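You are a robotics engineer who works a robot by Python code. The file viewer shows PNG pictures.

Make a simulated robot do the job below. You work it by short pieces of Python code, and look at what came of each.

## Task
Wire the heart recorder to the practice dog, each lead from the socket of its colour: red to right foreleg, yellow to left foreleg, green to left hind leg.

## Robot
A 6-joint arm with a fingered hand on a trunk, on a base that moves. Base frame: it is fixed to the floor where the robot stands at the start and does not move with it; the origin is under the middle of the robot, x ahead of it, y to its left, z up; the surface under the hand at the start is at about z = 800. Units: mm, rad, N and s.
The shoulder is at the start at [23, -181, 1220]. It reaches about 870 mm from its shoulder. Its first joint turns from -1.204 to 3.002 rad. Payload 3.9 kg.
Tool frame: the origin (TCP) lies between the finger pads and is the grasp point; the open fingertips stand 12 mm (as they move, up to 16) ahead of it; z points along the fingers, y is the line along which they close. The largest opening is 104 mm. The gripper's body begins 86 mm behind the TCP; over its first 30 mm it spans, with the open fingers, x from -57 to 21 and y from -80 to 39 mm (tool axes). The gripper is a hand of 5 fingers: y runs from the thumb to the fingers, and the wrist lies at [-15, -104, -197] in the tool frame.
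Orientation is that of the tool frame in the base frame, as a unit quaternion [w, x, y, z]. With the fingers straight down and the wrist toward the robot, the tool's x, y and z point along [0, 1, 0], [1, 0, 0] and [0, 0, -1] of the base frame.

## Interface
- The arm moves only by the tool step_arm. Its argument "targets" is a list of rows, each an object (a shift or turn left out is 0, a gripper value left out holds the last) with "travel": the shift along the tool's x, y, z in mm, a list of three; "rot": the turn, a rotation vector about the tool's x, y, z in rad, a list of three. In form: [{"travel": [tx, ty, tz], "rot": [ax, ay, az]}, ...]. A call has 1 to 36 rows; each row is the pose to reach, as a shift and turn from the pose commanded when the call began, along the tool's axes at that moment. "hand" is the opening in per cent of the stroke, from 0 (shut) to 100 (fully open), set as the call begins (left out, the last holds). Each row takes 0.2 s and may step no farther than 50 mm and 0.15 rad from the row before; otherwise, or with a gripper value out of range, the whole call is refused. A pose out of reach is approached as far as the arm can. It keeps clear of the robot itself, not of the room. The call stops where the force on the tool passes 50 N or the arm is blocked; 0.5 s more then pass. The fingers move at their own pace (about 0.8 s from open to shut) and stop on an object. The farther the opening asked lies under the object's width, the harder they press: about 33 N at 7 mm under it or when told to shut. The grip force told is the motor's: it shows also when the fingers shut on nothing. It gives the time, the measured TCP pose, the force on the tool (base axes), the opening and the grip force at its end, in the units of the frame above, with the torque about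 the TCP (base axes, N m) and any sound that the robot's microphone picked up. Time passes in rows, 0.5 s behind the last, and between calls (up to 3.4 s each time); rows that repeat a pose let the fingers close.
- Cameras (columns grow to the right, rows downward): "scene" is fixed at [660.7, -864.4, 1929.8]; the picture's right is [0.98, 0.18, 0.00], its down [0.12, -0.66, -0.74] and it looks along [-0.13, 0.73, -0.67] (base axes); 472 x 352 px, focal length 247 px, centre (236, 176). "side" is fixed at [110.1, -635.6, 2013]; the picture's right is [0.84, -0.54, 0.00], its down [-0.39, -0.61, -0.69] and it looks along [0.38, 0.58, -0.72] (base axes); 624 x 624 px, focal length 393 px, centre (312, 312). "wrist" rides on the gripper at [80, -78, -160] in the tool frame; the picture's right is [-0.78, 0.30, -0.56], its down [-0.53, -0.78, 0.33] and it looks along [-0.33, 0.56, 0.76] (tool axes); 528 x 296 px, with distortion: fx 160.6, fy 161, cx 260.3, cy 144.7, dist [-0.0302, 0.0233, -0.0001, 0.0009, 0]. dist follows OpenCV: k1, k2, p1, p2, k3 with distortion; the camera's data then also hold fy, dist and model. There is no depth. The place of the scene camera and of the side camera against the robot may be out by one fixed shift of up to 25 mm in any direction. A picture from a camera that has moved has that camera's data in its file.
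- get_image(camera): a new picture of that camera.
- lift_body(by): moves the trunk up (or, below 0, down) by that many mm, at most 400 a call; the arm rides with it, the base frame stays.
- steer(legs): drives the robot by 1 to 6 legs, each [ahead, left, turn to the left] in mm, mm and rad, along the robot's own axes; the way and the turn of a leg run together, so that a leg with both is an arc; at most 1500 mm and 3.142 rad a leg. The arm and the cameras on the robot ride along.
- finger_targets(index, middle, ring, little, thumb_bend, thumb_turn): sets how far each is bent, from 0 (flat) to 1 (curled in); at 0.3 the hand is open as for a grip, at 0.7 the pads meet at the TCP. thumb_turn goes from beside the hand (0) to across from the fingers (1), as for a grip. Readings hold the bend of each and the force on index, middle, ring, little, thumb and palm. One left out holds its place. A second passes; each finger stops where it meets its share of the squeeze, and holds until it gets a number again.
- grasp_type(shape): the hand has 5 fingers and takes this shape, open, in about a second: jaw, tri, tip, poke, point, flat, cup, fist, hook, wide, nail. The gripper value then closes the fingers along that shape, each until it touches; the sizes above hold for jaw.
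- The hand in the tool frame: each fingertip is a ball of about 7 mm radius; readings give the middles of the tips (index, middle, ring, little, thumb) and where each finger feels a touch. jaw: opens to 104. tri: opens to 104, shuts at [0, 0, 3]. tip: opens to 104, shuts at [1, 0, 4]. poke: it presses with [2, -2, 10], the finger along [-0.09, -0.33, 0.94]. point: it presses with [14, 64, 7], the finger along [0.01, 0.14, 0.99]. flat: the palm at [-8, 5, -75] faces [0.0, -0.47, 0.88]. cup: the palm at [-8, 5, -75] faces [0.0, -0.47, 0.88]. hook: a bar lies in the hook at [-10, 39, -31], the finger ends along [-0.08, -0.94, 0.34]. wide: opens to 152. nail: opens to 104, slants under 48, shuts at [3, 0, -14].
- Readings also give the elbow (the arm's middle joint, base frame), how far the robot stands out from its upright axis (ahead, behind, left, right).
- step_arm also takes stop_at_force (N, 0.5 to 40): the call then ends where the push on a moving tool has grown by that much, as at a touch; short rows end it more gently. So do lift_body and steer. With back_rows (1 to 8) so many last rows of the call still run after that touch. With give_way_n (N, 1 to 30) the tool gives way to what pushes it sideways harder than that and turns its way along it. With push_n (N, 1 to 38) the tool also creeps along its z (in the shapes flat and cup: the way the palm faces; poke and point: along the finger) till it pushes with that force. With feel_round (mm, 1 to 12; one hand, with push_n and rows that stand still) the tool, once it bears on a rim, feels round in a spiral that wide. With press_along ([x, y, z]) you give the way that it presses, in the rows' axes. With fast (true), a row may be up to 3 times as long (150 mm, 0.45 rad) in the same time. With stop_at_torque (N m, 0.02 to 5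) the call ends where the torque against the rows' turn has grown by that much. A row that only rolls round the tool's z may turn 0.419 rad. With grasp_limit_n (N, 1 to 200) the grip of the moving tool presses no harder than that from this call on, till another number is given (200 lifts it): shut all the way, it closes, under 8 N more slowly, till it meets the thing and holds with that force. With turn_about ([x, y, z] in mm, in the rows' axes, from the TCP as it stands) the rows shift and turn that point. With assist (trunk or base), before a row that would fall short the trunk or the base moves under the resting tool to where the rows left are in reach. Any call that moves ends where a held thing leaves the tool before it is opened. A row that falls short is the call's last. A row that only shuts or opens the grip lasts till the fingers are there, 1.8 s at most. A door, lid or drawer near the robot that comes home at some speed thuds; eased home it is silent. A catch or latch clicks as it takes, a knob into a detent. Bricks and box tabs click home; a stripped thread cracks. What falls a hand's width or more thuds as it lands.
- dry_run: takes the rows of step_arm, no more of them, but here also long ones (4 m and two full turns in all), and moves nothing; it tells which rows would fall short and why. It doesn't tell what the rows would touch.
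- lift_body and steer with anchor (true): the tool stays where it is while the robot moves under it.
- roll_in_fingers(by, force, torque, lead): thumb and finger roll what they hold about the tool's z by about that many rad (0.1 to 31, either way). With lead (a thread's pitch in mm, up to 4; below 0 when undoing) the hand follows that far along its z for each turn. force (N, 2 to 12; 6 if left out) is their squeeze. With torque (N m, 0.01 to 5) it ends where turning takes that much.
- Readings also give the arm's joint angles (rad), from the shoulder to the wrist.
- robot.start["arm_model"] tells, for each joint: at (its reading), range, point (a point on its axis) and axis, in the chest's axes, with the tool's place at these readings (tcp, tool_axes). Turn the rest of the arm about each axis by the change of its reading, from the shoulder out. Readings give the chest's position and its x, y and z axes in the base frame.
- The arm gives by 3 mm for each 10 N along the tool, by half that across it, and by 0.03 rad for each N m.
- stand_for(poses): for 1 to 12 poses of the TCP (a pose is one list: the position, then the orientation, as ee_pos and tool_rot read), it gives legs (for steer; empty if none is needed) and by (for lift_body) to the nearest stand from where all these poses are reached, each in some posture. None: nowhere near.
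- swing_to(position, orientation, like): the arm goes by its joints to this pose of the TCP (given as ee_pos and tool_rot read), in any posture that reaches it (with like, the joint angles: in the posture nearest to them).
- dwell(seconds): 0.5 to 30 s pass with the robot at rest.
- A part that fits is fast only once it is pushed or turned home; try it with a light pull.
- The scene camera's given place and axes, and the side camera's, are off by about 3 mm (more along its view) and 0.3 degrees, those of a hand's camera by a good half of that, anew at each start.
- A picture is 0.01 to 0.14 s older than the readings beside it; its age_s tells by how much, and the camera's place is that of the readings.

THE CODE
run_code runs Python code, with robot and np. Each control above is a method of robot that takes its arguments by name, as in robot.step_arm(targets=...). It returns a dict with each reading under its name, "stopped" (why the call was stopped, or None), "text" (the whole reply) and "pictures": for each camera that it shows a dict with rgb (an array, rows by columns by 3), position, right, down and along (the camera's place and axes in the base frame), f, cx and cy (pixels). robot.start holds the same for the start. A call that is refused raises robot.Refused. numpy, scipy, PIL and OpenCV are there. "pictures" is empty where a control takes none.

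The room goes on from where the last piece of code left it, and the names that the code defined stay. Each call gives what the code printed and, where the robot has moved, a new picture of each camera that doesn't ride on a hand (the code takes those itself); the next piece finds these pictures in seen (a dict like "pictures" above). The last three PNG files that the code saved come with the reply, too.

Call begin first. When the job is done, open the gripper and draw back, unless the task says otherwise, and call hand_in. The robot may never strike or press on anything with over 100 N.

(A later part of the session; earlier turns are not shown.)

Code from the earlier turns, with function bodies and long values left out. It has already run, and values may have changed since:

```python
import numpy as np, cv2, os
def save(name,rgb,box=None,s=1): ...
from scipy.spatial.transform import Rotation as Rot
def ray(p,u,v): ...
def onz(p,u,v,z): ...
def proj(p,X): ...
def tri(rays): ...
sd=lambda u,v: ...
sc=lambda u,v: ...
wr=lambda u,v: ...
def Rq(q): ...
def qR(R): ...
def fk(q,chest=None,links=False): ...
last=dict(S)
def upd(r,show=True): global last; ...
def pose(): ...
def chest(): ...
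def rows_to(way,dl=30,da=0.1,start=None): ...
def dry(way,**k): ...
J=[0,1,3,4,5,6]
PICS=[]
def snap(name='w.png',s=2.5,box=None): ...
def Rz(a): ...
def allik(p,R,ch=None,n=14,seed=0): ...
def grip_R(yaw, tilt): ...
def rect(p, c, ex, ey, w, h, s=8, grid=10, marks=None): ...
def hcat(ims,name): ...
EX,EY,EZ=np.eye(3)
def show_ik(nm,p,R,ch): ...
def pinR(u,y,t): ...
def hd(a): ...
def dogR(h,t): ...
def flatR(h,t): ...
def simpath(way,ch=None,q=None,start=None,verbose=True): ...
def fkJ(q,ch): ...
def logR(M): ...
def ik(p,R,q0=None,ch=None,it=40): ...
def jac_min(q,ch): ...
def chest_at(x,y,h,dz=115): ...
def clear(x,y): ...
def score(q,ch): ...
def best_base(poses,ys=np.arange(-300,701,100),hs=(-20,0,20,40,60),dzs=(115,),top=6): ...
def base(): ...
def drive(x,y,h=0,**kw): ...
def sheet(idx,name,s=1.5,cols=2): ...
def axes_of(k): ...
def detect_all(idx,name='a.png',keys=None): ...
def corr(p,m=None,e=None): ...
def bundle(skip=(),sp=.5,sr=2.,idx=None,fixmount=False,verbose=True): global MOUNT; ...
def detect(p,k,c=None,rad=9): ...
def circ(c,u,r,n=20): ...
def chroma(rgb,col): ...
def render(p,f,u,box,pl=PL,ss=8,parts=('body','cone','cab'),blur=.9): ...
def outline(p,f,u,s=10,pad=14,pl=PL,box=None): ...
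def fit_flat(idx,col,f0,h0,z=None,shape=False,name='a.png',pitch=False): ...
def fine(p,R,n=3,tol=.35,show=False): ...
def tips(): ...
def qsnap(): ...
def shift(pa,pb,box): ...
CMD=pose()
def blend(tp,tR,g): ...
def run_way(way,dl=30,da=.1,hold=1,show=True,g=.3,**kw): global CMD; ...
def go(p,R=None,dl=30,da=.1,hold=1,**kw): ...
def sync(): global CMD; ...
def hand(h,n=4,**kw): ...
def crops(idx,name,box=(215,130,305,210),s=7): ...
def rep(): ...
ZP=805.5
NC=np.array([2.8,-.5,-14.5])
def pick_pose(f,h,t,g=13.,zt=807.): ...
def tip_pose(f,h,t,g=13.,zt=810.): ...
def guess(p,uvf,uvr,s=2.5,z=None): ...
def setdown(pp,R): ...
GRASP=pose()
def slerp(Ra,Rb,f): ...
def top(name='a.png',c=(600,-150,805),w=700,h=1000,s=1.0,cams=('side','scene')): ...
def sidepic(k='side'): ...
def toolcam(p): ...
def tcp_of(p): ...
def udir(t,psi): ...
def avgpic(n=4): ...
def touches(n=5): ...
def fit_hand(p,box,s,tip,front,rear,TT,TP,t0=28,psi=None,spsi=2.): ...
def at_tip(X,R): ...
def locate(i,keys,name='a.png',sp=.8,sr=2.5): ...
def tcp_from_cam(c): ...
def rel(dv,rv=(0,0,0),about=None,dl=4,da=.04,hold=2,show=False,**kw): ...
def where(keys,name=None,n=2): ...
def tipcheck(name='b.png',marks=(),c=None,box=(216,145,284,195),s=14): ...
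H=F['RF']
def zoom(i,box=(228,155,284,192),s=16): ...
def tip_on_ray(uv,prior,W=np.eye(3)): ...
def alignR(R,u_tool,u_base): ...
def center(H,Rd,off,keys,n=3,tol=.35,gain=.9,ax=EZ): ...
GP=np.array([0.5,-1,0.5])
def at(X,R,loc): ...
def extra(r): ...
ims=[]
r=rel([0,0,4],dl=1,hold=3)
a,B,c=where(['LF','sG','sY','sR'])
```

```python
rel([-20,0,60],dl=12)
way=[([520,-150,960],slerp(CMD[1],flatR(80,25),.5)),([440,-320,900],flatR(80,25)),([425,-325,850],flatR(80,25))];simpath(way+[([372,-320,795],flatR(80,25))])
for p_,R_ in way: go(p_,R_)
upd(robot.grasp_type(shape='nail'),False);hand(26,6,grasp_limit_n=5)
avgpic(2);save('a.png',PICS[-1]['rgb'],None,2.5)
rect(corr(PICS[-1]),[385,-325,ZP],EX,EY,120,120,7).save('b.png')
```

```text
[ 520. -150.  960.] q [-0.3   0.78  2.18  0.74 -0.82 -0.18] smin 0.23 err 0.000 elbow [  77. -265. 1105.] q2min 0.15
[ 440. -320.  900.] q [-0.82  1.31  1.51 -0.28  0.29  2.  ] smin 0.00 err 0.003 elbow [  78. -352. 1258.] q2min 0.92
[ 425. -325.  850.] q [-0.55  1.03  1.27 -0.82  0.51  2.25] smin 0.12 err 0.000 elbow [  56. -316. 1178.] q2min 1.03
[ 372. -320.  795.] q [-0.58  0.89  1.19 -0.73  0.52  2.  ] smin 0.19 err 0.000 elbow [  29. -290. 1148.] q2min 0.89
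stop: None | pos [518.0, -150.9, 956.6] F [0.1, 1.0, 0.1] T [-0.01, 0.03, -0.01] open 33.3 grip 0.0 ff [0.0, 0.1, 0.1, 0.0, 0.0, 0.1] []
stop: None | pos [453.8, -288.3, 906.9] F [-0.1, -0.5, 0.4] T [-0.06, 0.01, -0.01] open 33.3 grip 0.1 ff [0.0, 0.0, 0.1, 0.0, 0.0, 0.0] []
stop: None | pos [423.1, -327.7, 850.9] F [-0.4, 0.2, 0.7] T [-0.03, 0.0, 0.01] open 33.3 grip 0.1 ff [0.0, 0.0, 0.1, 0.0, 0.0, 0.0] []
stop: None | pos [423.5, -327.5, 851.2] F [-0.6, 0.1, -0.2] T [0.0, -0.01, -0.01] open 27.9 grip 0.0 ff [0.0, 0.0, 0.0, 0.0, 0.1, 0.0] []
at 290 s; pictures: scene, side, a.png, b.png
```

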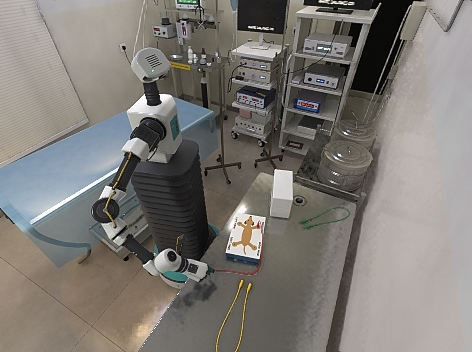

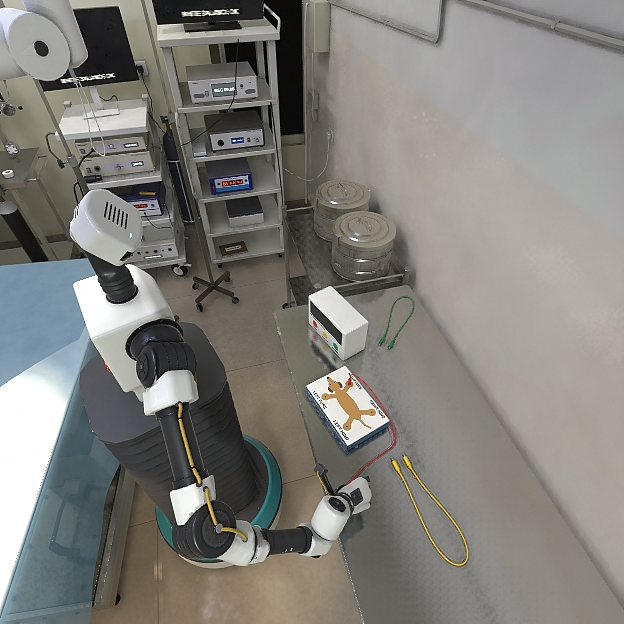

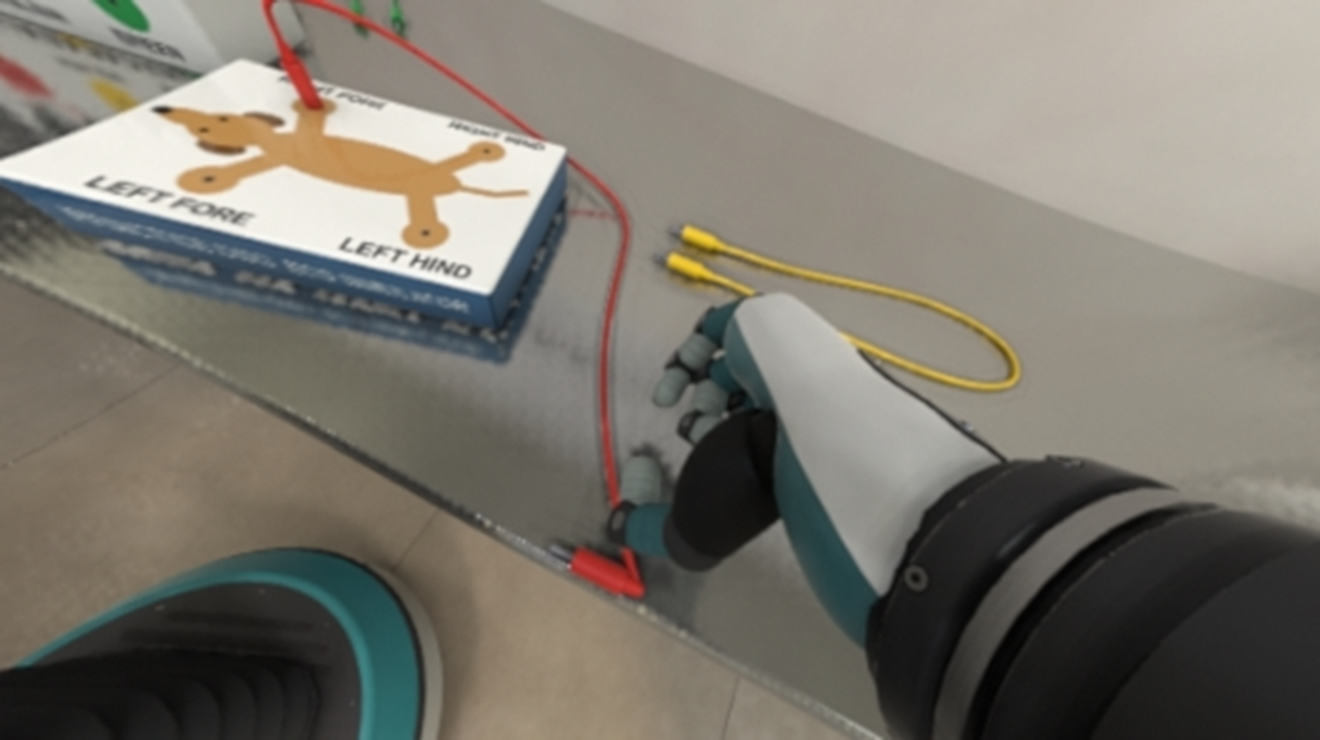

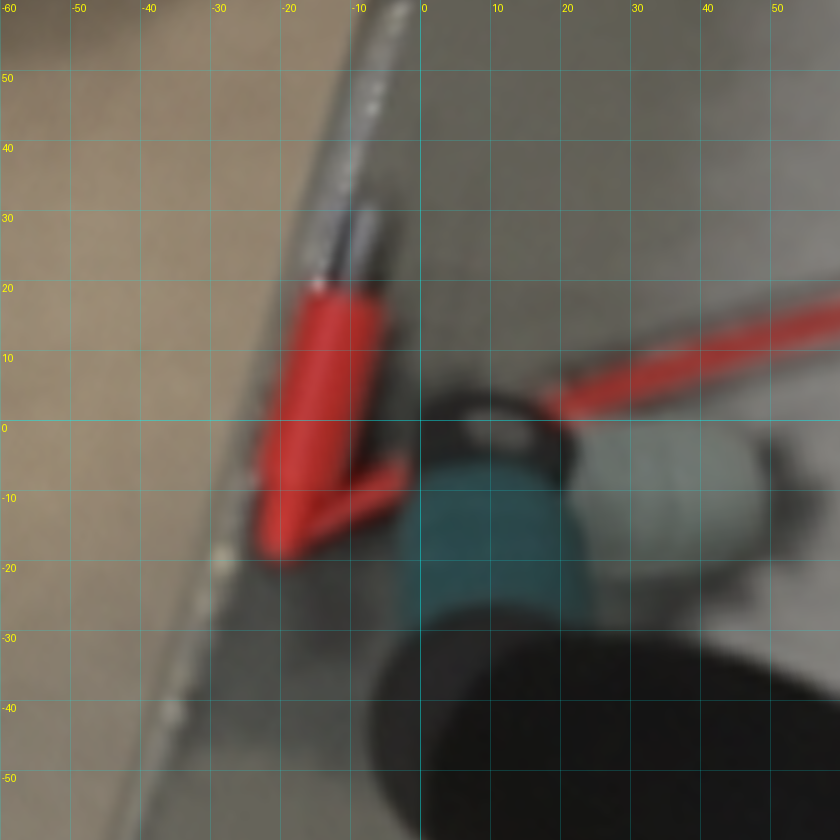

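```python
fA=fit_flat([len(PICS)-1],'r',[374,-307,ZP],76,z=ZP,name='c.png')
def check(way,smin_ok=.11,verbose=True):
    ch=chest();q=np.array(last['joint angles'],float);pa,Ra=CMD;ok=True
    for p1,R1 in way:
        p1=np.array(p1,float);rv=Rot.from_matrix(Ra.T@R1).as_rotvec();n=int(max(1,np.linalg.norm(p1-pa)/20,np.linalg.norm(rv)/.08))+1;smin=9;emax=0;q2=9
        for i in range(1,n+1):
            q,e=ik(pa+(p1-pa)*i/n,Ra@Rot.from_rotvec(rv*i/n).as_matrix(),q,ch);smin=min(smin,jac_min(q,ch));emax=max(emax,e);q2=min(q2,q[1])
        if verbose:print(p1.round(),'q',q[J].round(2),'smin %.2f err %.3f q2min %.2f'%(smin,emax,q2),'elbow',fk(q,ch,True)[2][3].round())
        ok&=emax<2e-3 and smin>smin_ok and q2>-.12;pa,Ra=p1,R1
    return ok
def path(way,**kw):
    assert check(way),'path not ok'
    for p_,R_ in way:
        r=go(p_,R_,**kw)
        if r['stopped']:print('STOPPED',r['stopped']);return r
    return r
o=best_base([([372,-320,795],flatR(76,28)),([430,-320,795],flatR(85,28)),([430,-320,900],flatR(80,28))],ys=np.arange(-400,101,50),hs=(-40,-20,0,20))
```

```text
plug [ 374.11 -307.78  805.5    76.33    5.9    27.5     0.  ] rms 0.224
1.08 (91, np.int64(50), -20, 115) [[-0.15, 0.41, 1.69, 0.95, -0.92, -0.09], [0.1, 0.33, 1.46, 0.98, -1.08, -0.3], [0.03, 0.43, 1.84, 0.9, -1.19, 0.08]]
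1.07 (-8, np.int64(-50), 0, 115) [[-0.29, 0.36, 1.78, 0.6, -0.73, 0.36], [-0.05, 0.36, 1.59, 0.8, -0.85, 0.09], [-0.12, 0.47, 1.94, 0.66, -1.01, 0.47]]
0.98 (110, np.int64(100), -20, 115) [[-0.13, 0.55, 1.6, 1.15, -0.88, -0.17], [0.13, 0.45, 1.36, 1.14, -1.08, -0.39], [0.03, 0.59, 1.76, 1.09, -1.12, 0.03]]
0.98 (146, np.int64(50), -20, 115) [[-0.32, 0.53, 1.8, 1.05, -0.81, -0.07], [-0.07, 0.43, 1.61, 1.07, -1.03, -0.27], [-0.17, 0.6, 1.98, 1.01, -1.05, 0.15]]
0.96 (130, np.int64(0), -20, 115) [[-0.32, 0.36, 1.87, 0.85, -0.88, -0.03], [-0.09, 0.29, 1.69, 0.9, -1.07, -0.22], [-0.15, 0.38, 2.05, 0.81, -1.19, 0.15]]
0.87 (59, np.int64(100), -20, 115) [[0.03, 0.45, 1.48, 1.05, -0.95, -0.19], [0.31, 0.36, 1.17, 1.05, -1.1, -0.43], [0.2, 0.45, 1.61, 0.98, -1.21, -0.03]]
at 290 s; pictures: c.png
```

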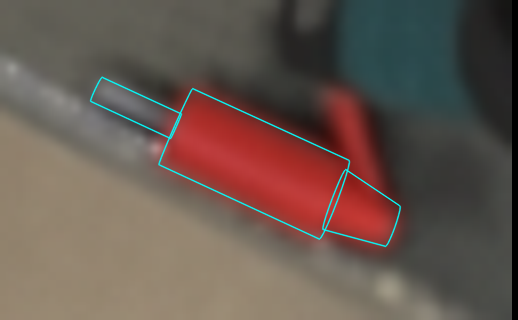

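```python
check([([470,-300,1020],CMD[1])])
go([470,-300,1020],CMD[1])
drive(65,20,-12);sync();print(pose()[0])
p=np.array([450,-320,1000.]);R=flatR(78,28)
q,e=ik(p,R,np.array([0,.45,0,1.9,.9,-1.1,.1]));print(q,e)
r=upd(robot.swing_to(position=p.tolist(),orientation=qR(R),like=q.tolist()));sync();print(r['joint angles'])
```

```text
[ 470. -300. 1020.] q [-0.78  1.63  1.51 -0.6   0.27  2.67] smin 0.01 err 0.255 q2min 1.12 elbow [ 153. -364. 1330.]
stop: None | pos [433.7, -321.1, 893.1] F [-0.7, 0.0, -0.3] T [-0.03, -0.01, 0.02] open 27.6 grip 0.0 ff [0.0, 0.1, 0.0, 0.0, 0.0, 0.0] []
stop: None | pos [265.7, -505.7, 892.5] F [0.1, 0.3, 0.4] T [-0.05, -0.01, -0.02] open 27.6 grip 0.0 ff [0.1, 0.1, 0.1, 0.0, 0.0, 0.1] []
base [50.9   25.1   -0.214]
[ 265.7 -505.7  892.5]
[ 0.1    0.55   0.     2.03   0.847 -1.296  0.448] 4.746291638975185e-06
stop: None | pos [449.6, -320.6, 999.9] F [-0.2, -0.3, 0.4] T [0.02, 0.01, -0.03] open 27.6 grip 0.1 ff [0.1, 0.0, 0.0, 0.1, 0.1, 0.0] []
[0.093, 0.55, 0.0, 2.047, 0.838, -1.299, 0.457]
at 298 s; pictures: scene, side
```

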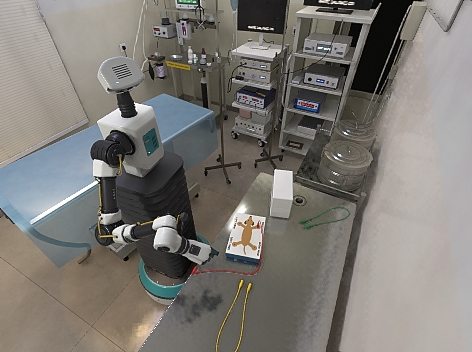

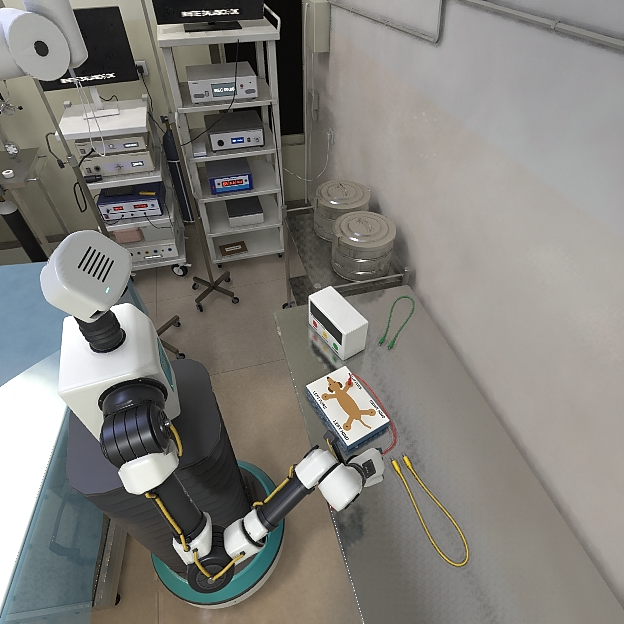

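```python
pp,R=pick_pose(fA[0],fA[1],28,g=12)
ed=hd(72.3);nin=hd(-17.7)
t0=pp+ed*75+nin*9
path([(t0+[0,0,45],R)]);avgpic(2);rect(corr(PICS[-1]),[400,-290,ZP],EX,EY,140,160,5).save('b.png')
go(t0+[0,0,25],R,dl=6,show=False)
r=go(t0+[0,0,-6],R,dl=1,stop_at_force=2.5,hold=0);upd(robot.step_arm(targets=[{}]*3),False);rep();print(t0)
go(t0+[0,0,40],R,dl=8,show=False)
```

```text
[ 404. -247.  838.] q [-0.16  0.19  1.88  0.58 -1.02  0.16] smin 0.32 err 0.000 q2min 0.19 elbow [ -16. -214. 1013.]
stop: None | pos [404.9, -247.9, 838.5] F [-0.3, 0.2, -1.0] T [-0.02, -0.02, 0.03] open 27.6 grip 0.1 ff [0.1, 0.1, 0.1, 0.1, 0.0, 0.0] []
stop: stopped in row 28: the force on the tool changed by as much as was asked; the commanded pose now lies on the row's line, as far along as the tool got | pos [404.0, -246.1, 793.7] F [0.6, -1.0, 2.3] T [0.01, -0.08, 0.0] open 26.8 grip 0.1 ff [1.9, 0.1, 0.0, 0.1, 0.0, 0.0] []
   z 793.8 Fz [0.04, -0.19, 1.67] ff [1.6, 0.1, 0.1, 0.0, 0.0, 0.0] tips [[2.3, 21.2, -13.6], [1.8, -21.2, -13.8]] tipz [806.9 806.9] touch [([-1.7, 19.2, -7.4], 799.6)]
[ 404.163 -246.632  792.883]
at 310 s; pictures: scene, side, b.png
```

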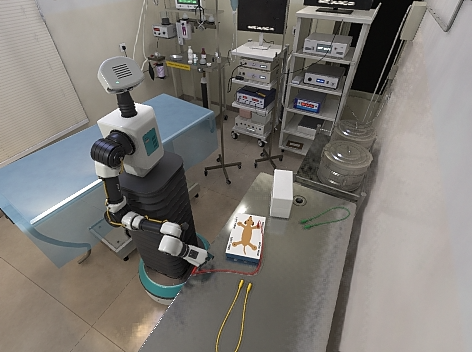

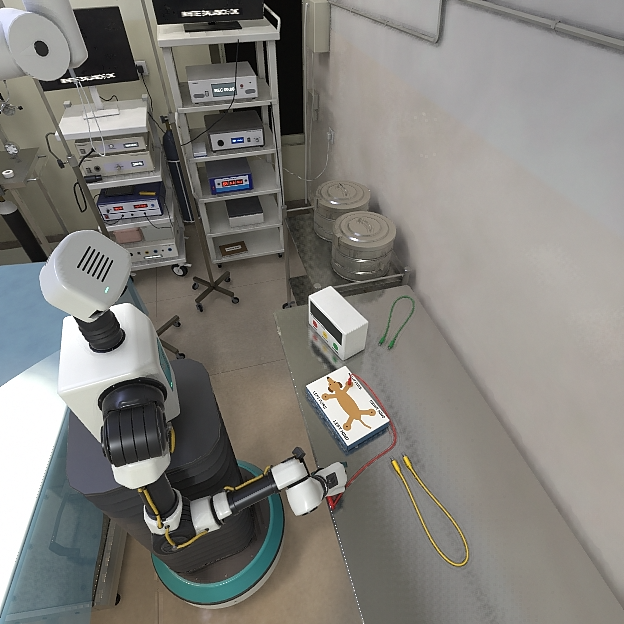

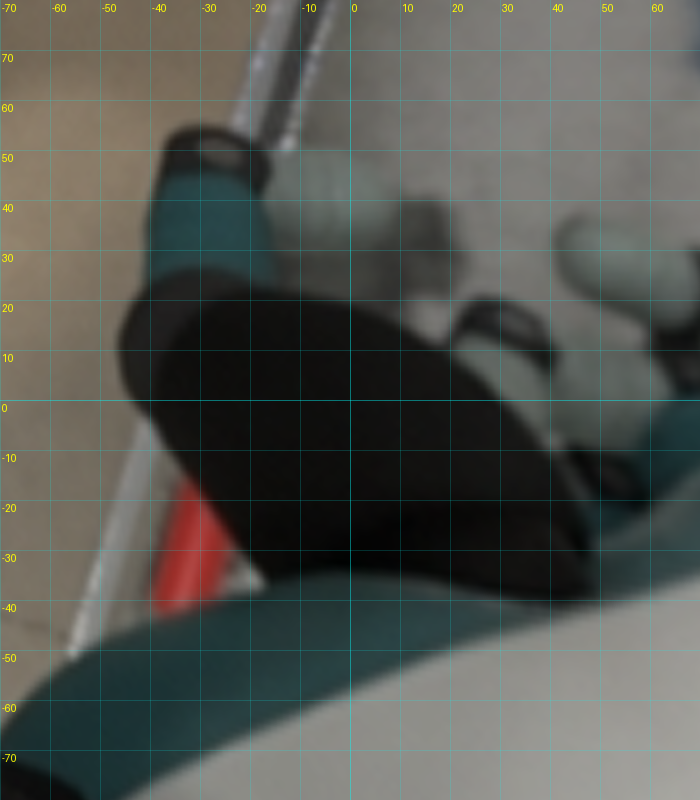

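```python
hand(22,5)
pp,R=pick_pose(fA[0],fA[1],28,g=12)
pp=pp+nin*1.5
path([(pp+[0,0,40]+nin*50,R)]);avgpic(2)
fA=fit_flat([len(PICS)-1],'r',fA[0],fA[1],z=ZP,name='c.png')
pp,R=pick_pose(fA[0],fA[1],28,g=12);pp=pp+nin*1.5
def setdown(pp,R):
    path([(pp+[0,0,30],R)],show=False);go(pp+[0,0,15],R,dl=8,show=False);print('off',(pose()[0]-pp).round(2))
    r=go(pp+[0,0,-7],R,dl=1,stop_at_force=3,hold=0,show=False)
    r=upd(robot.step_arm(targets=[{}]*3),False);rep()
setdown(pp,R)
avgpic(2);zoom(len(PICS)-1,(215,125,305,215),10).save('a.png')
```

```text
stop: None | pos [404.1, -247.0, 832.8] F [-0.3, -0.2, 0.0] T [-0.04, -0.01, 0.01] open 22.9 grip 0.0 ff [0.1, 0.0, 0.0, 0.1, 0.1, 0.1] []
[ 422. -331.  833.] q [-0.04  0.42  1.69  0.84 -0.95  0.11] smin 0.35 err 0.000 q2min 0.25 elbow [   5. -290. 1033.]
stop: None | pos [422.2, -332.5, 832.5] F [-0.2, 0.3, -0.2] T [0.0, -0.01, 0.0] open 22.9 grip 0.0 ff [0.0, 0.0, 0.0, 0.0, 0.0, 0.0] []
plug [ 373.19 -306.88  805.5    76.64    5.9    27.5     0.  ] rms 0.213
[ 373. -315.  823.] q [-0.21  0.45  1.81  0.84 -0.87  0.14] smin 0.33 err 0.000 q2min 0.43 elbow [ -46. -290. 1041.]
off [ 0.36 -0.69 14.22]
   z 797.3 Fz [0.26, -0.45, 3.13] ff [0.0, 0.0, 0.0, 0.0, 0.0, 0.0] tips [[1.5, 18.4, -13.0], [2.0, -18.1, -15.4]] tipz [809.5 811.7] touch []
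at 319 s; pictures: scene, side, c.png, a.png
```

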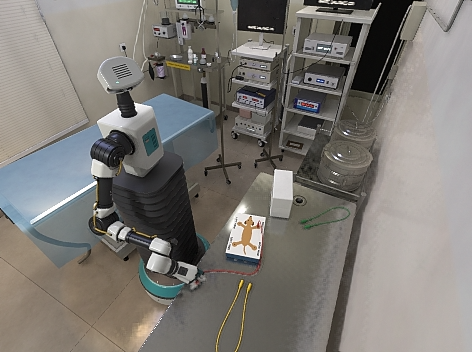

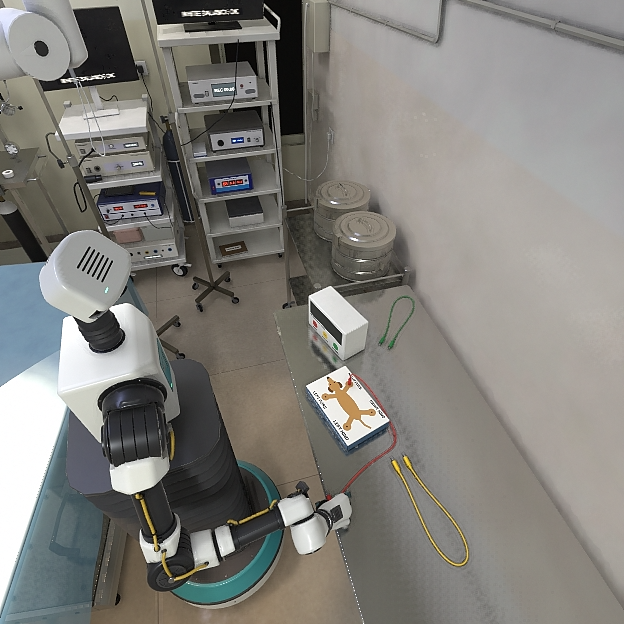

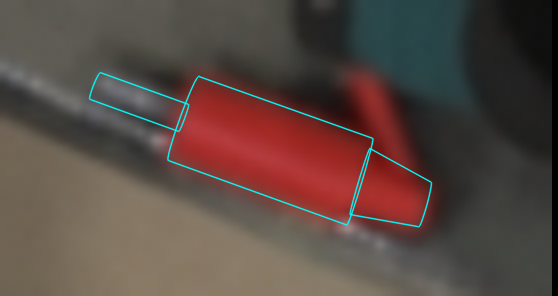

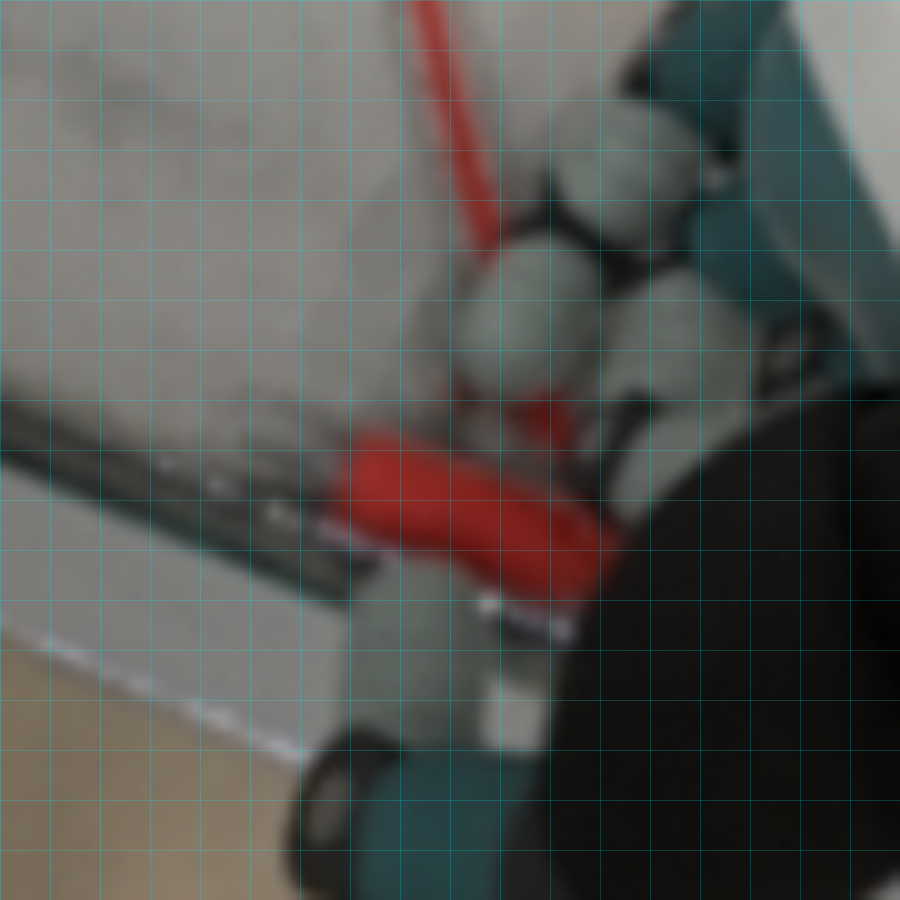

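```python
rel([0,0,1.5],dl=1,hold=3);rep()
r=hand(0,10,grasp_limit_n=3);rep()
avgpic(2);zoom(len(PICS)-1,(215,125,305,215),10).save('a.png')
```

```text
z 797.9 Fz [0.13, -0.31, 0.36] ff [0.0, 0.0, 0.0, 0.1, 0.1, 0.0] tips [[1.4, 19.0, -14.1], [2.0, -18.1, -15.4]] tipz [811.  812.4] touch []
stop: None | pos [372.3, -314.3, 798.1] F [-0.2, -0.3, 0.6] T [0.02, 0.0, 0.0] open 6.2 grip 3.3 ff [3.5, 0.1, 0.0, 0.0, 3.9, 0.0] []
   z 798.1 Fz [-0.04, 0.27, 0.46] ff [3.5, 0.1, 0.0, 0.0, 3.9, 0.0] tips [[3.3, 9.1, -12.5], [2.5, -13.5, -15.2]] tipz [810.7 812.7] touch [([1.4, 4.8, -8.3], 806.1), ([-0.1, -8.1, -9.4], 806.3)]
at 323 s; pictures: scene, side, a.png
```

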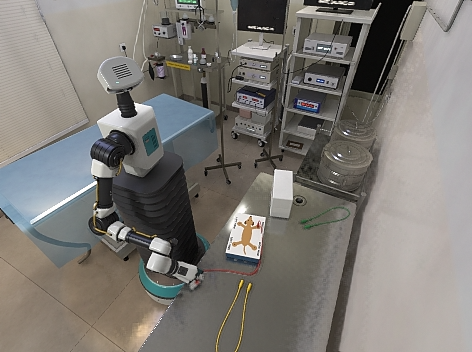

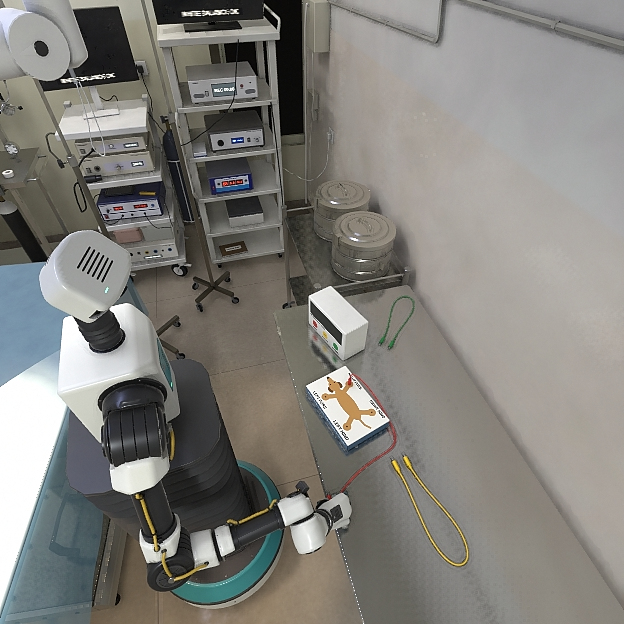

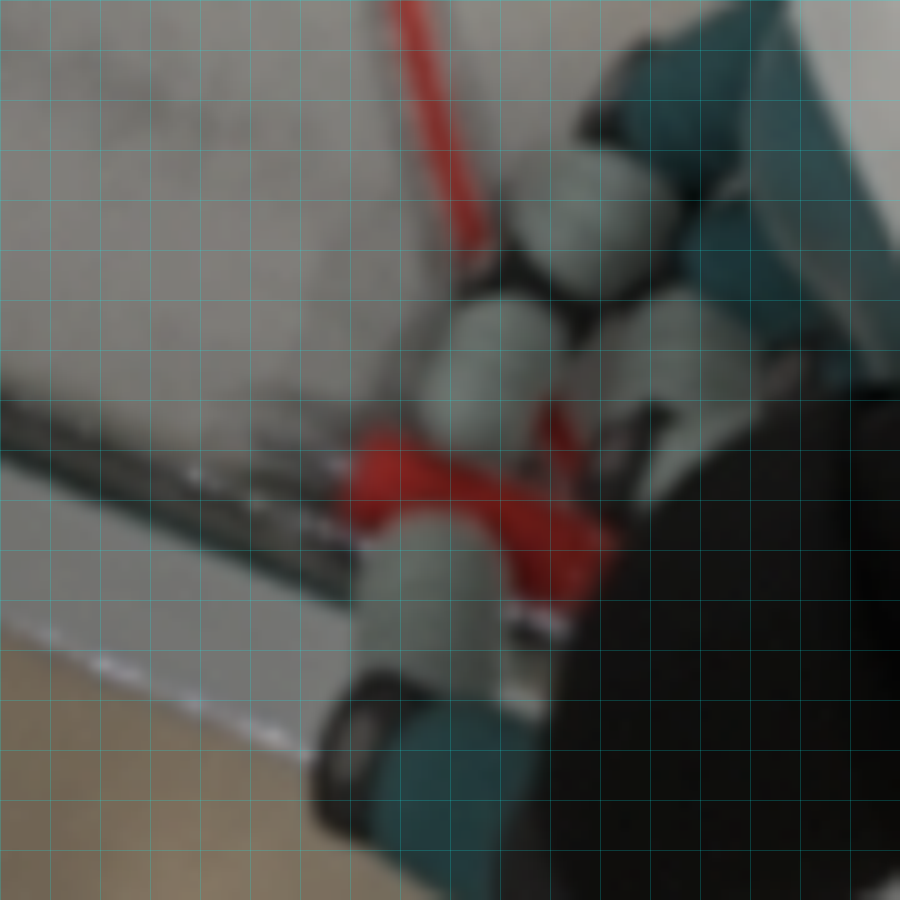

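```python
c0=CMD[0]+CMD[1]@NC
def atc(X,R): return at(X,R,NC)
R1=flatR(80,28);R2=flatR(115,28)
way=[(atc(c0+[30,3,1],R1),R1),(atc(c0+[70,20,1],R2),R2)]
path(way,dl=4,da=.03,g=0);rep()
avgpic(2);zoom(len(PICS)-1,(215,125,305,215),10).save('a.png')
```

```text
[ 402. -312.  800.] q [-0.08  0.38  1.64  0.88 -0.92 -0.03] smin 0.33 err 0.000 q2min 0.38 elbow [  -3. -277. 1029.]
[ 440. -295.  800.] q [ 0.33  0.32  1.18  1.08 -1.37 -0.71] smin 0.28 err 0.000 q2min 0.32 elbow [ 124. -286. 1051.]
stop: None | pos [402.8, -311.6, 799.5] F [0.4, -0.8, 0.6] T [-0.03, -0.02, -0.02] open 6.2 grip 3.1 ff [3.3, 0.0, 0.0, 0.1, 3.8, 0.1] []
stop: None | pos [441.2, -293.4, 799.8] F [0.0, 0.7, 0.6] T [-0.01, -0.01, -0.01] open 6.4 grip 3.0 ff [3.3, 0.1, 0.0, 0.0, 3.7, 0.0] []
   z 799.8 Fz [0.0, 0.7, 0.6] ff [3.3, 0.1, 0.0, 0.0, 3.7, 0.0] tips [[3.3, 9.1, -12.5], [1.8, -14.3, -15.6]] tipz [812.4 814.3] touch [([1.3, 3.8, -7.6], 807.1), ([-0.3, -7.8, -9.6], 808.1)]
at 330 s; pictures: scene, side, a.png
```

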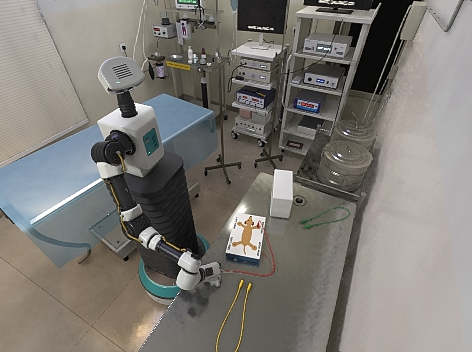

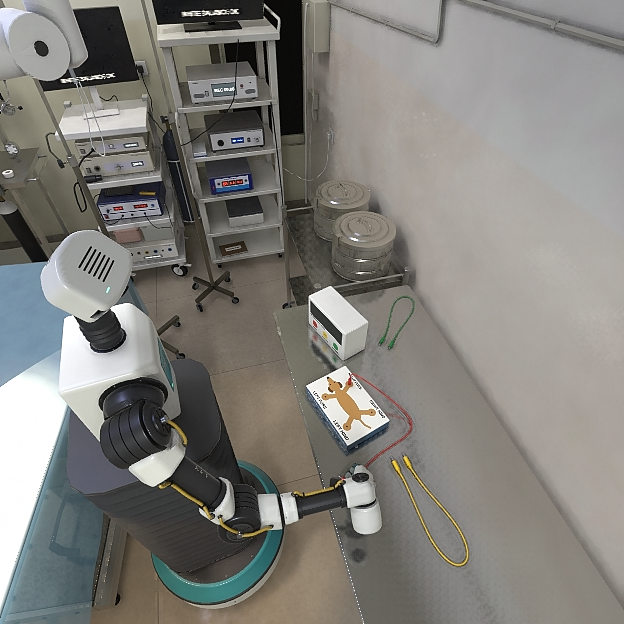

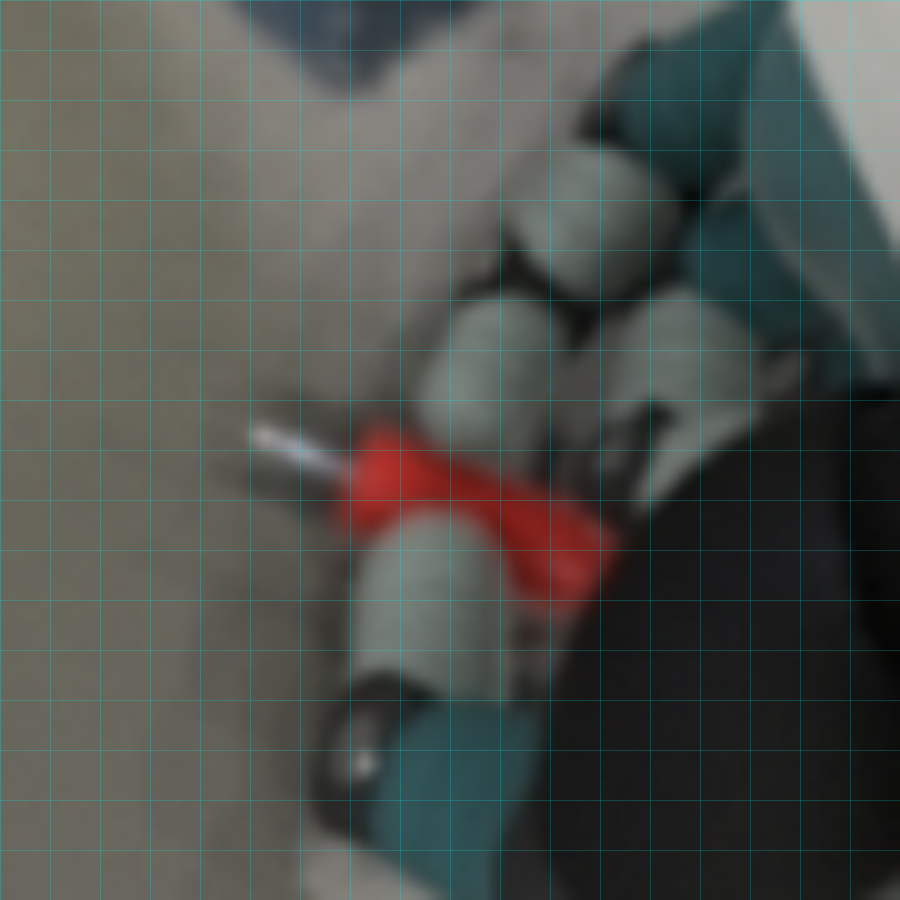

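```python
rel([0,0,-2],dl=1);hand(22,6)
avgpic(2);im1=zoom(len(PICS)-1,(215,125,305,215),8)
rel(-hd(115)*1.5)
r=rel([0,0,-10],dl=1,stop_at_force=3,hold=0);r=upd(robot.step_arm(targets=[{}]*3),False);rep()
avgpic(2);hcat([im1,zoom(len(PICS)-1,(215,125,305,215),8)],'a.png')
```

```text
stop: None | pos [441.1, -294.6, 796.9] F [0.5, 0.4, 0.1] T [0.04, 0.0, -0.02] open 23.2 grip 0.2 ff [0.0, 0.1, 0.1, 0.0, 0.1, 0.0] []
   z 794.3 Fz [0.0, 0.25, 0.34] ff [0.0, 0.0, 0.0, 0.0, 0.6, 0.0] tips [[3.0, 19.4, -13.3], [2.1, -19.1, -14.4]] tipz [807.5 807.9] touch [([-1.8, -22.1, -7.7], 800.1)]
at 336 s; pictures: scene, side, a.png
```

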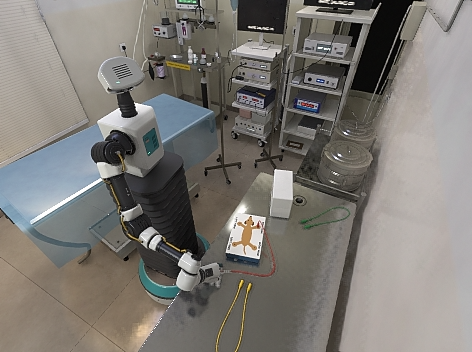

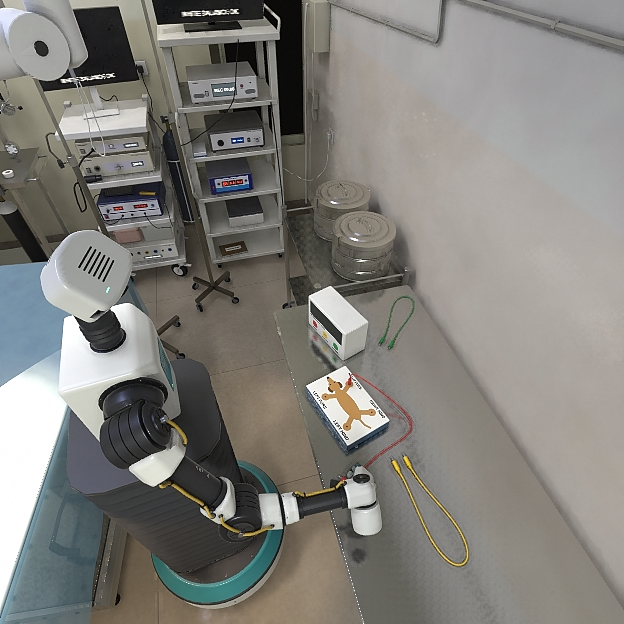

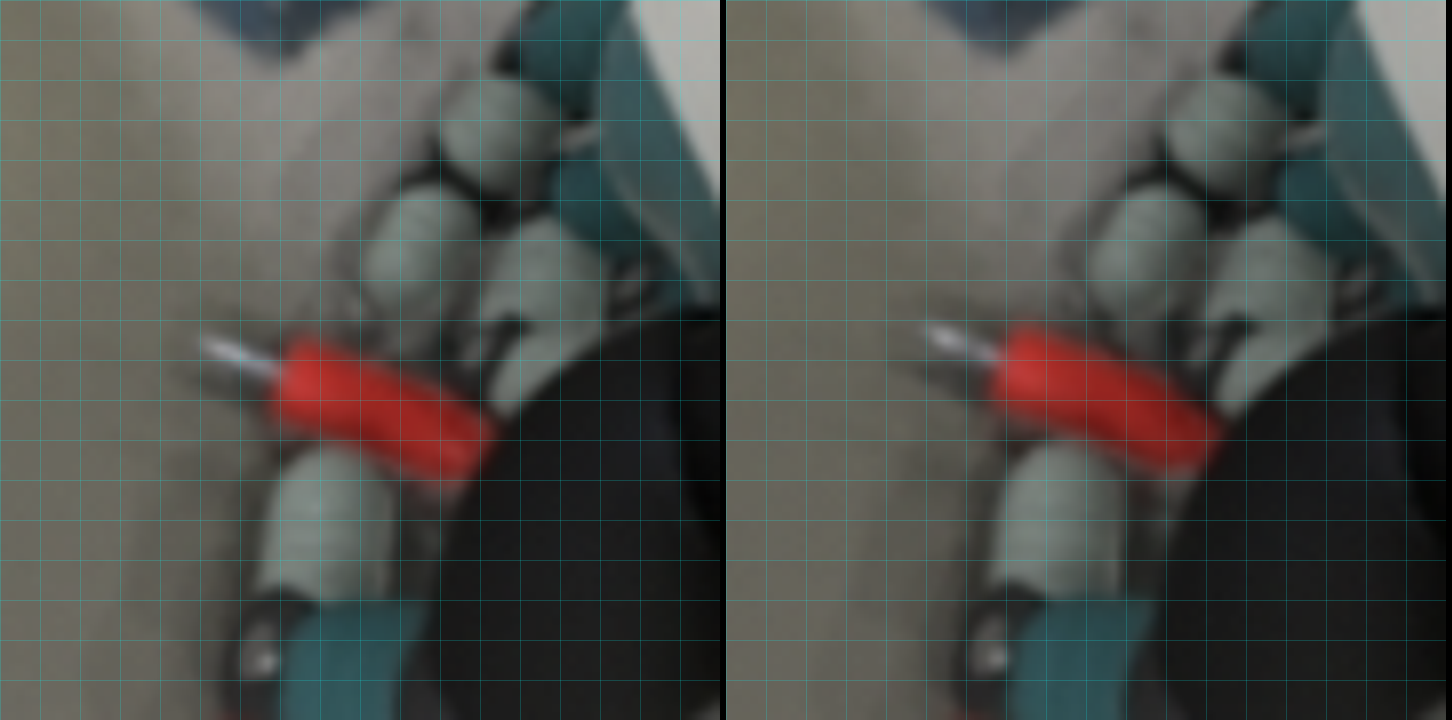

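```python
def nailgrip():
    global GRASP
    dn=(pose()[1].T@np.array([0,0,-1.])).tolist()
    r=upd(robot.step_arm(targets=[{}]*5,push_n=3,press_along=dn),False)
    r=upd(robot.step_arm(targets=[{}]*10,push_n=3,press_along=dn,hand=0,grasp_limit_n=5),False);rep();sync();GRASP=pose()
    avgpic(2);ims=[zoom(len(PICS)-1,(225,145,290,200),9)]
    if not 4<r['opening']<12: print('BAD GRIP');ims[0].save('a.png');return False
    rel([0,0,6],dl=2,hold=3);rep()
    for g in (9,13,18):
        r=hand(0,5,grasp_limit_n=g)
        if r['stopped']:return False
    rep();avgpic(2);ims.append(zoom(len(PICS)-1,(225,145,290,200),9));hcat(ims,'a.png');return True
nailgrip()
for nm,ps_ in {'far':[([730,-170,1000],flatR(60,28))],'mid':[([700,-10,1080],flatR(30,28))],'sock':[([620,259,850],flatR(1,28)),([680,259,830],flatR(1,28)),([660,259,850],flatR(1,45))]}.items():
    print(nm);best_base(ps_,ys=np.arange(0,701,50),hs=(-20,0,20),top=4)
```

```text
z 794.4 Fz [-0.1, 0.17, 2.91] ff [5.9, 0.0, 0.1, 0.0, 6.2, 0.0] tips [[4.1, 9.0, -14.2], [3.7, -13.6, -15.1]] tipz [808.9 809.4] touch [([3.3, 6.1, -12.7], 807.2), ([2.0, -8.8, -12.9], 806.7)]
   z 798.6 Fz [0.26, 0.11, -0.43] ff [3.3, 0.0, 0.1, 0.0, 3.3, 0.0] tips [[3.2, 10.2, -12.5], [3.7, -13.6, -15.1]] tipz [811.1 813.6] touch [([3.7, 4.2, -12.4], 811.3), ([1.6, -7.3, -13.4], 811.1)]
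stop: None | pos [441.6, -295.7, 798.6] F [-0.8, -0.1, -0.5] T [-0.03, 0.02, -0.01] open 6.1 grip 4.0 ff [3.7, 0.1, 0.0, 0.0, 3.7, 0.1] []
stop: None | pos [441.5, -295.7, 798.6] F [-0.2, -0.1, 0.2] T [-0.02, 0.0, 0.0] open 5.7 grip 5.5 ff [5.4, 0.1, 0.0, 0.1, 5.8, 0.0] []
stop: None | pos [441.5, -295.7, 798.6] F [-0.5, -0.7, 0.3] T [0.0, 0.0, 0.01] open 5.6 grip 8.6 ff [7.1, 0.1, 0.0, 0.1, 7.3, 0.1] []
   z 798.6 Fz [0.18, 0.28, -0.11] ff [7.1, 0.1, 0.0, 0.1, 7.3, 0.1] tips [[4.7, 8.6, -12.7], [2.8, -13.4, -14.6]] tipz [812.  812.7] touch [([3.7, 4.3, -12.2], 811.1), ([2.2, -7.7, -13.9], 811.8)]
far
1.58 (37, np.int64(50), 20, 115) [[0.36, 0.53, 1.53, 0.3, -1.14, 1.03]]
1.51 (149, np.int64(200), 0, 115) [[0.38, 0.48, 1.59, 0.5, -1.18, 0.7]]
1.38 (193, np.int64(200), 0, 115) [[0.21, 0.58, 1.77, 0.55, -1.16, 0.81]]
1.33 (168, np.int64(250), 0, 115) [[0.33, 0.63, 1.57, 0.66, -1.11, 0.69]]
mid
1.42 (283, np.int64(550), -20, 115) [[0.48, 0.5, 1.7, 0.38, -1.38, 0.91]]
1.38 (262, np.int64(550), -20, 115) [[0.54, 0.43, 1.62, 0.33, -1.38, 0.87]]
1.37 (284, np.int64(600), -20, 115) [[0.55, 0.57, 1.54, 0.47, -1.3, 0.83]]
1.3 (289, np.int64(500), -20, 115) [[0.41, 0.41, 1.86, 0.28, -1.47, 0.95]]
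sock
0.82 (329, np.int64(700), 0, 115) [[-0.55, 0.46, 1.92, -0.4, -1.11, 2.17], [-0.32, 0.36, 1.73, -0.42, -1.08, 2.04], [-0.52, 0.43, 1.75, -0.68, -0.8, 2.54]]
0.74 (341, np.int64(700), 0, 115) [[-0.6, 0.48, 1.94, -0.41, -1.1, 2.2], [-0.36, 0.37, 1.76, -0.42, -1.08, 2.06], [-0.56, 0.44, 1.76, -0.7, -0.8, 2.58]]
0.72 (337, np.int64(650), 0, 115) [[-0.54, 0.26, 1.98, -0.55, -1.13, 2.06], [-0.33, 0.2, 1.79, -0.56, -1.11, 1.99], [-0.53, 0.26, 1.81, -0.79, -0.82, 2.46]]
0.69 (322, np.int64(650), 0, 115) [[-0.49, 0.25, 1.95, -0.54, -1.15, 2.03], [-0.29, 0.19, 1.75, -0.55, -1.12, 1.97], [-0.48, 0.25, 1.78, -0.78, -0.83, 2.42]]
at 344 s; pictures: scene, side, a.png
```

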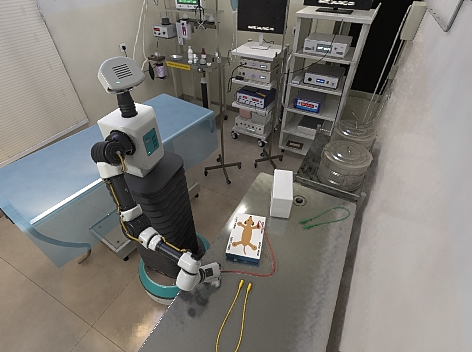

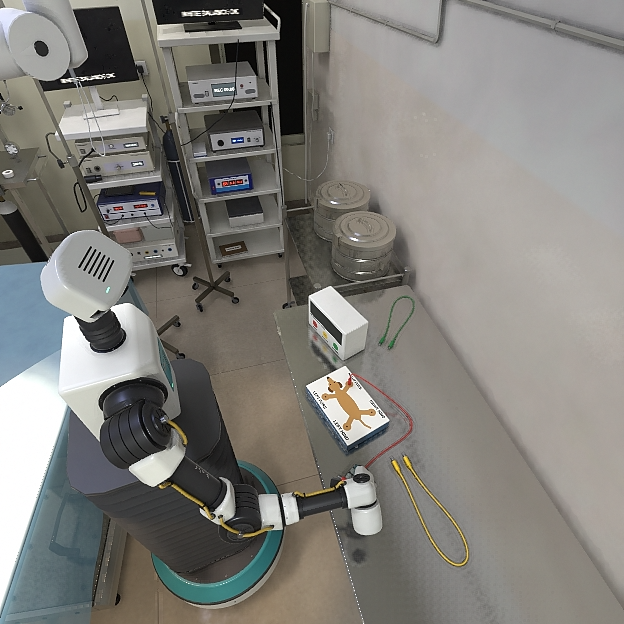

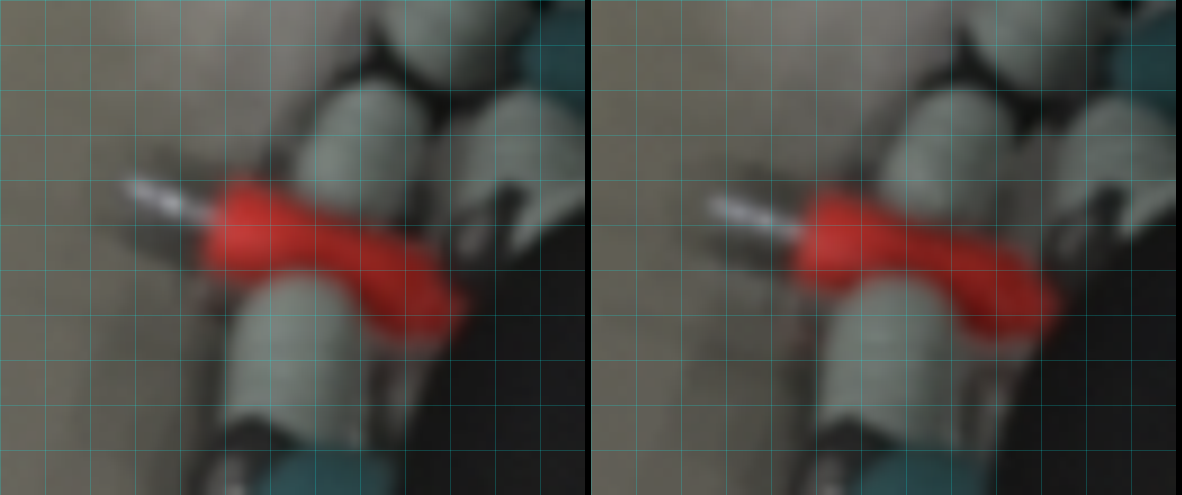

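```python
way=[(CMD[0]+[0,0,30],CMD[1]),([470,-290,900],flatR(105,28)),([560,-280,1040],flatR(70,28))]
path(way,dl=10,da=.04);rep()
drive(165,180,0);sync();rep()
avgpic(2);zoom(len(PICS)-1,(225,145,290,200),9).save('a.png')
```

```text
[ 442. -296.  830.] q [ 0.31  0.35  1.31  1.1  -1.42 -0.61] smin 0.30 err 0.000 q2min 0.34 elbow [ 115. -293. 1049.]
[ 470. -290.  900.] q [ 0.28  0.36  1.57  1.02 -1.42 -0.27] smin 0.34 err 0.000 q2min 0.35 elbow [ 107. -295. 1047.]
[ 560. -280. 1040.] q [ 0.45  0.13  1.8   0.42 -1.5   0.42] smin 0.41 err 0.000 q2min 0.13 elbow [ 176. -233. 1053.]
stop: None | pos [440.2, -296.7, 829.5] F [-1.1, 0.0, 0.0] T [0.02, -0.03, 0.06] open 5.7 grip 8.2 ff [7.2, 0.0, 0.0, 0.0, 7.3, 0.0] []
stop: None | pos [470.2, -289.1, 900.2] F [0.2, 0.1, 0.3] T [0.01, 0.0, 0.0] open 5.7 grip 8.6 ff [7.1, 0.0, 0.0, 0.1, 7.2, 0.0] []
stop: None | pos [561.0, -277.8, 1038.8] F [-0.1, -0.3, 0.2] T [0.0, -0.01, -0.03] open 5.7 grip 8.3 ff [7.0, 0.1, 0.0, 0.0, 7.1, 0.0] []
   z 1038.8 Fz [-0.1, -0.3, 0.2] ff [7.0, 0.1, 0.0, 0.0, 7.1, 0.0] tips [[4.7, 8.6, -12.7], [2.8, -13.4, -14.6]] tipz [1052.2 1053.1] touch [([3.0, 3.6, -12.1], 1050.9), ([1.7, -7.7, -12.8], 1050.9)]
stop: None | pos [708.7, -2.6, 1039.1] F [0.2, -0.8, -0.8] T [-0.03, 0.02, 0.01] open 5.7 grip 8.6 ff [6.9, 0.0, 0.0, 0.0, 7.1, 0.0] []
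base [144.5   186.2    -0.007]
   z 1039.1 Fz [0.2, -0.8, -0.8] ff [6.9, 0.0, 0.0, 0.0, 7.1, 0.0] tips [[4.7, 8.6, -12.7], [2.8, -13.4, -14.6]] tipz [1052.5 1053.4] touch [([2.6, 4.6, -11.6], 1050.6), ([1.5, -7.9, -14.0], 1052.2)]
at 353 s; pictures: scene, side, a.png
```

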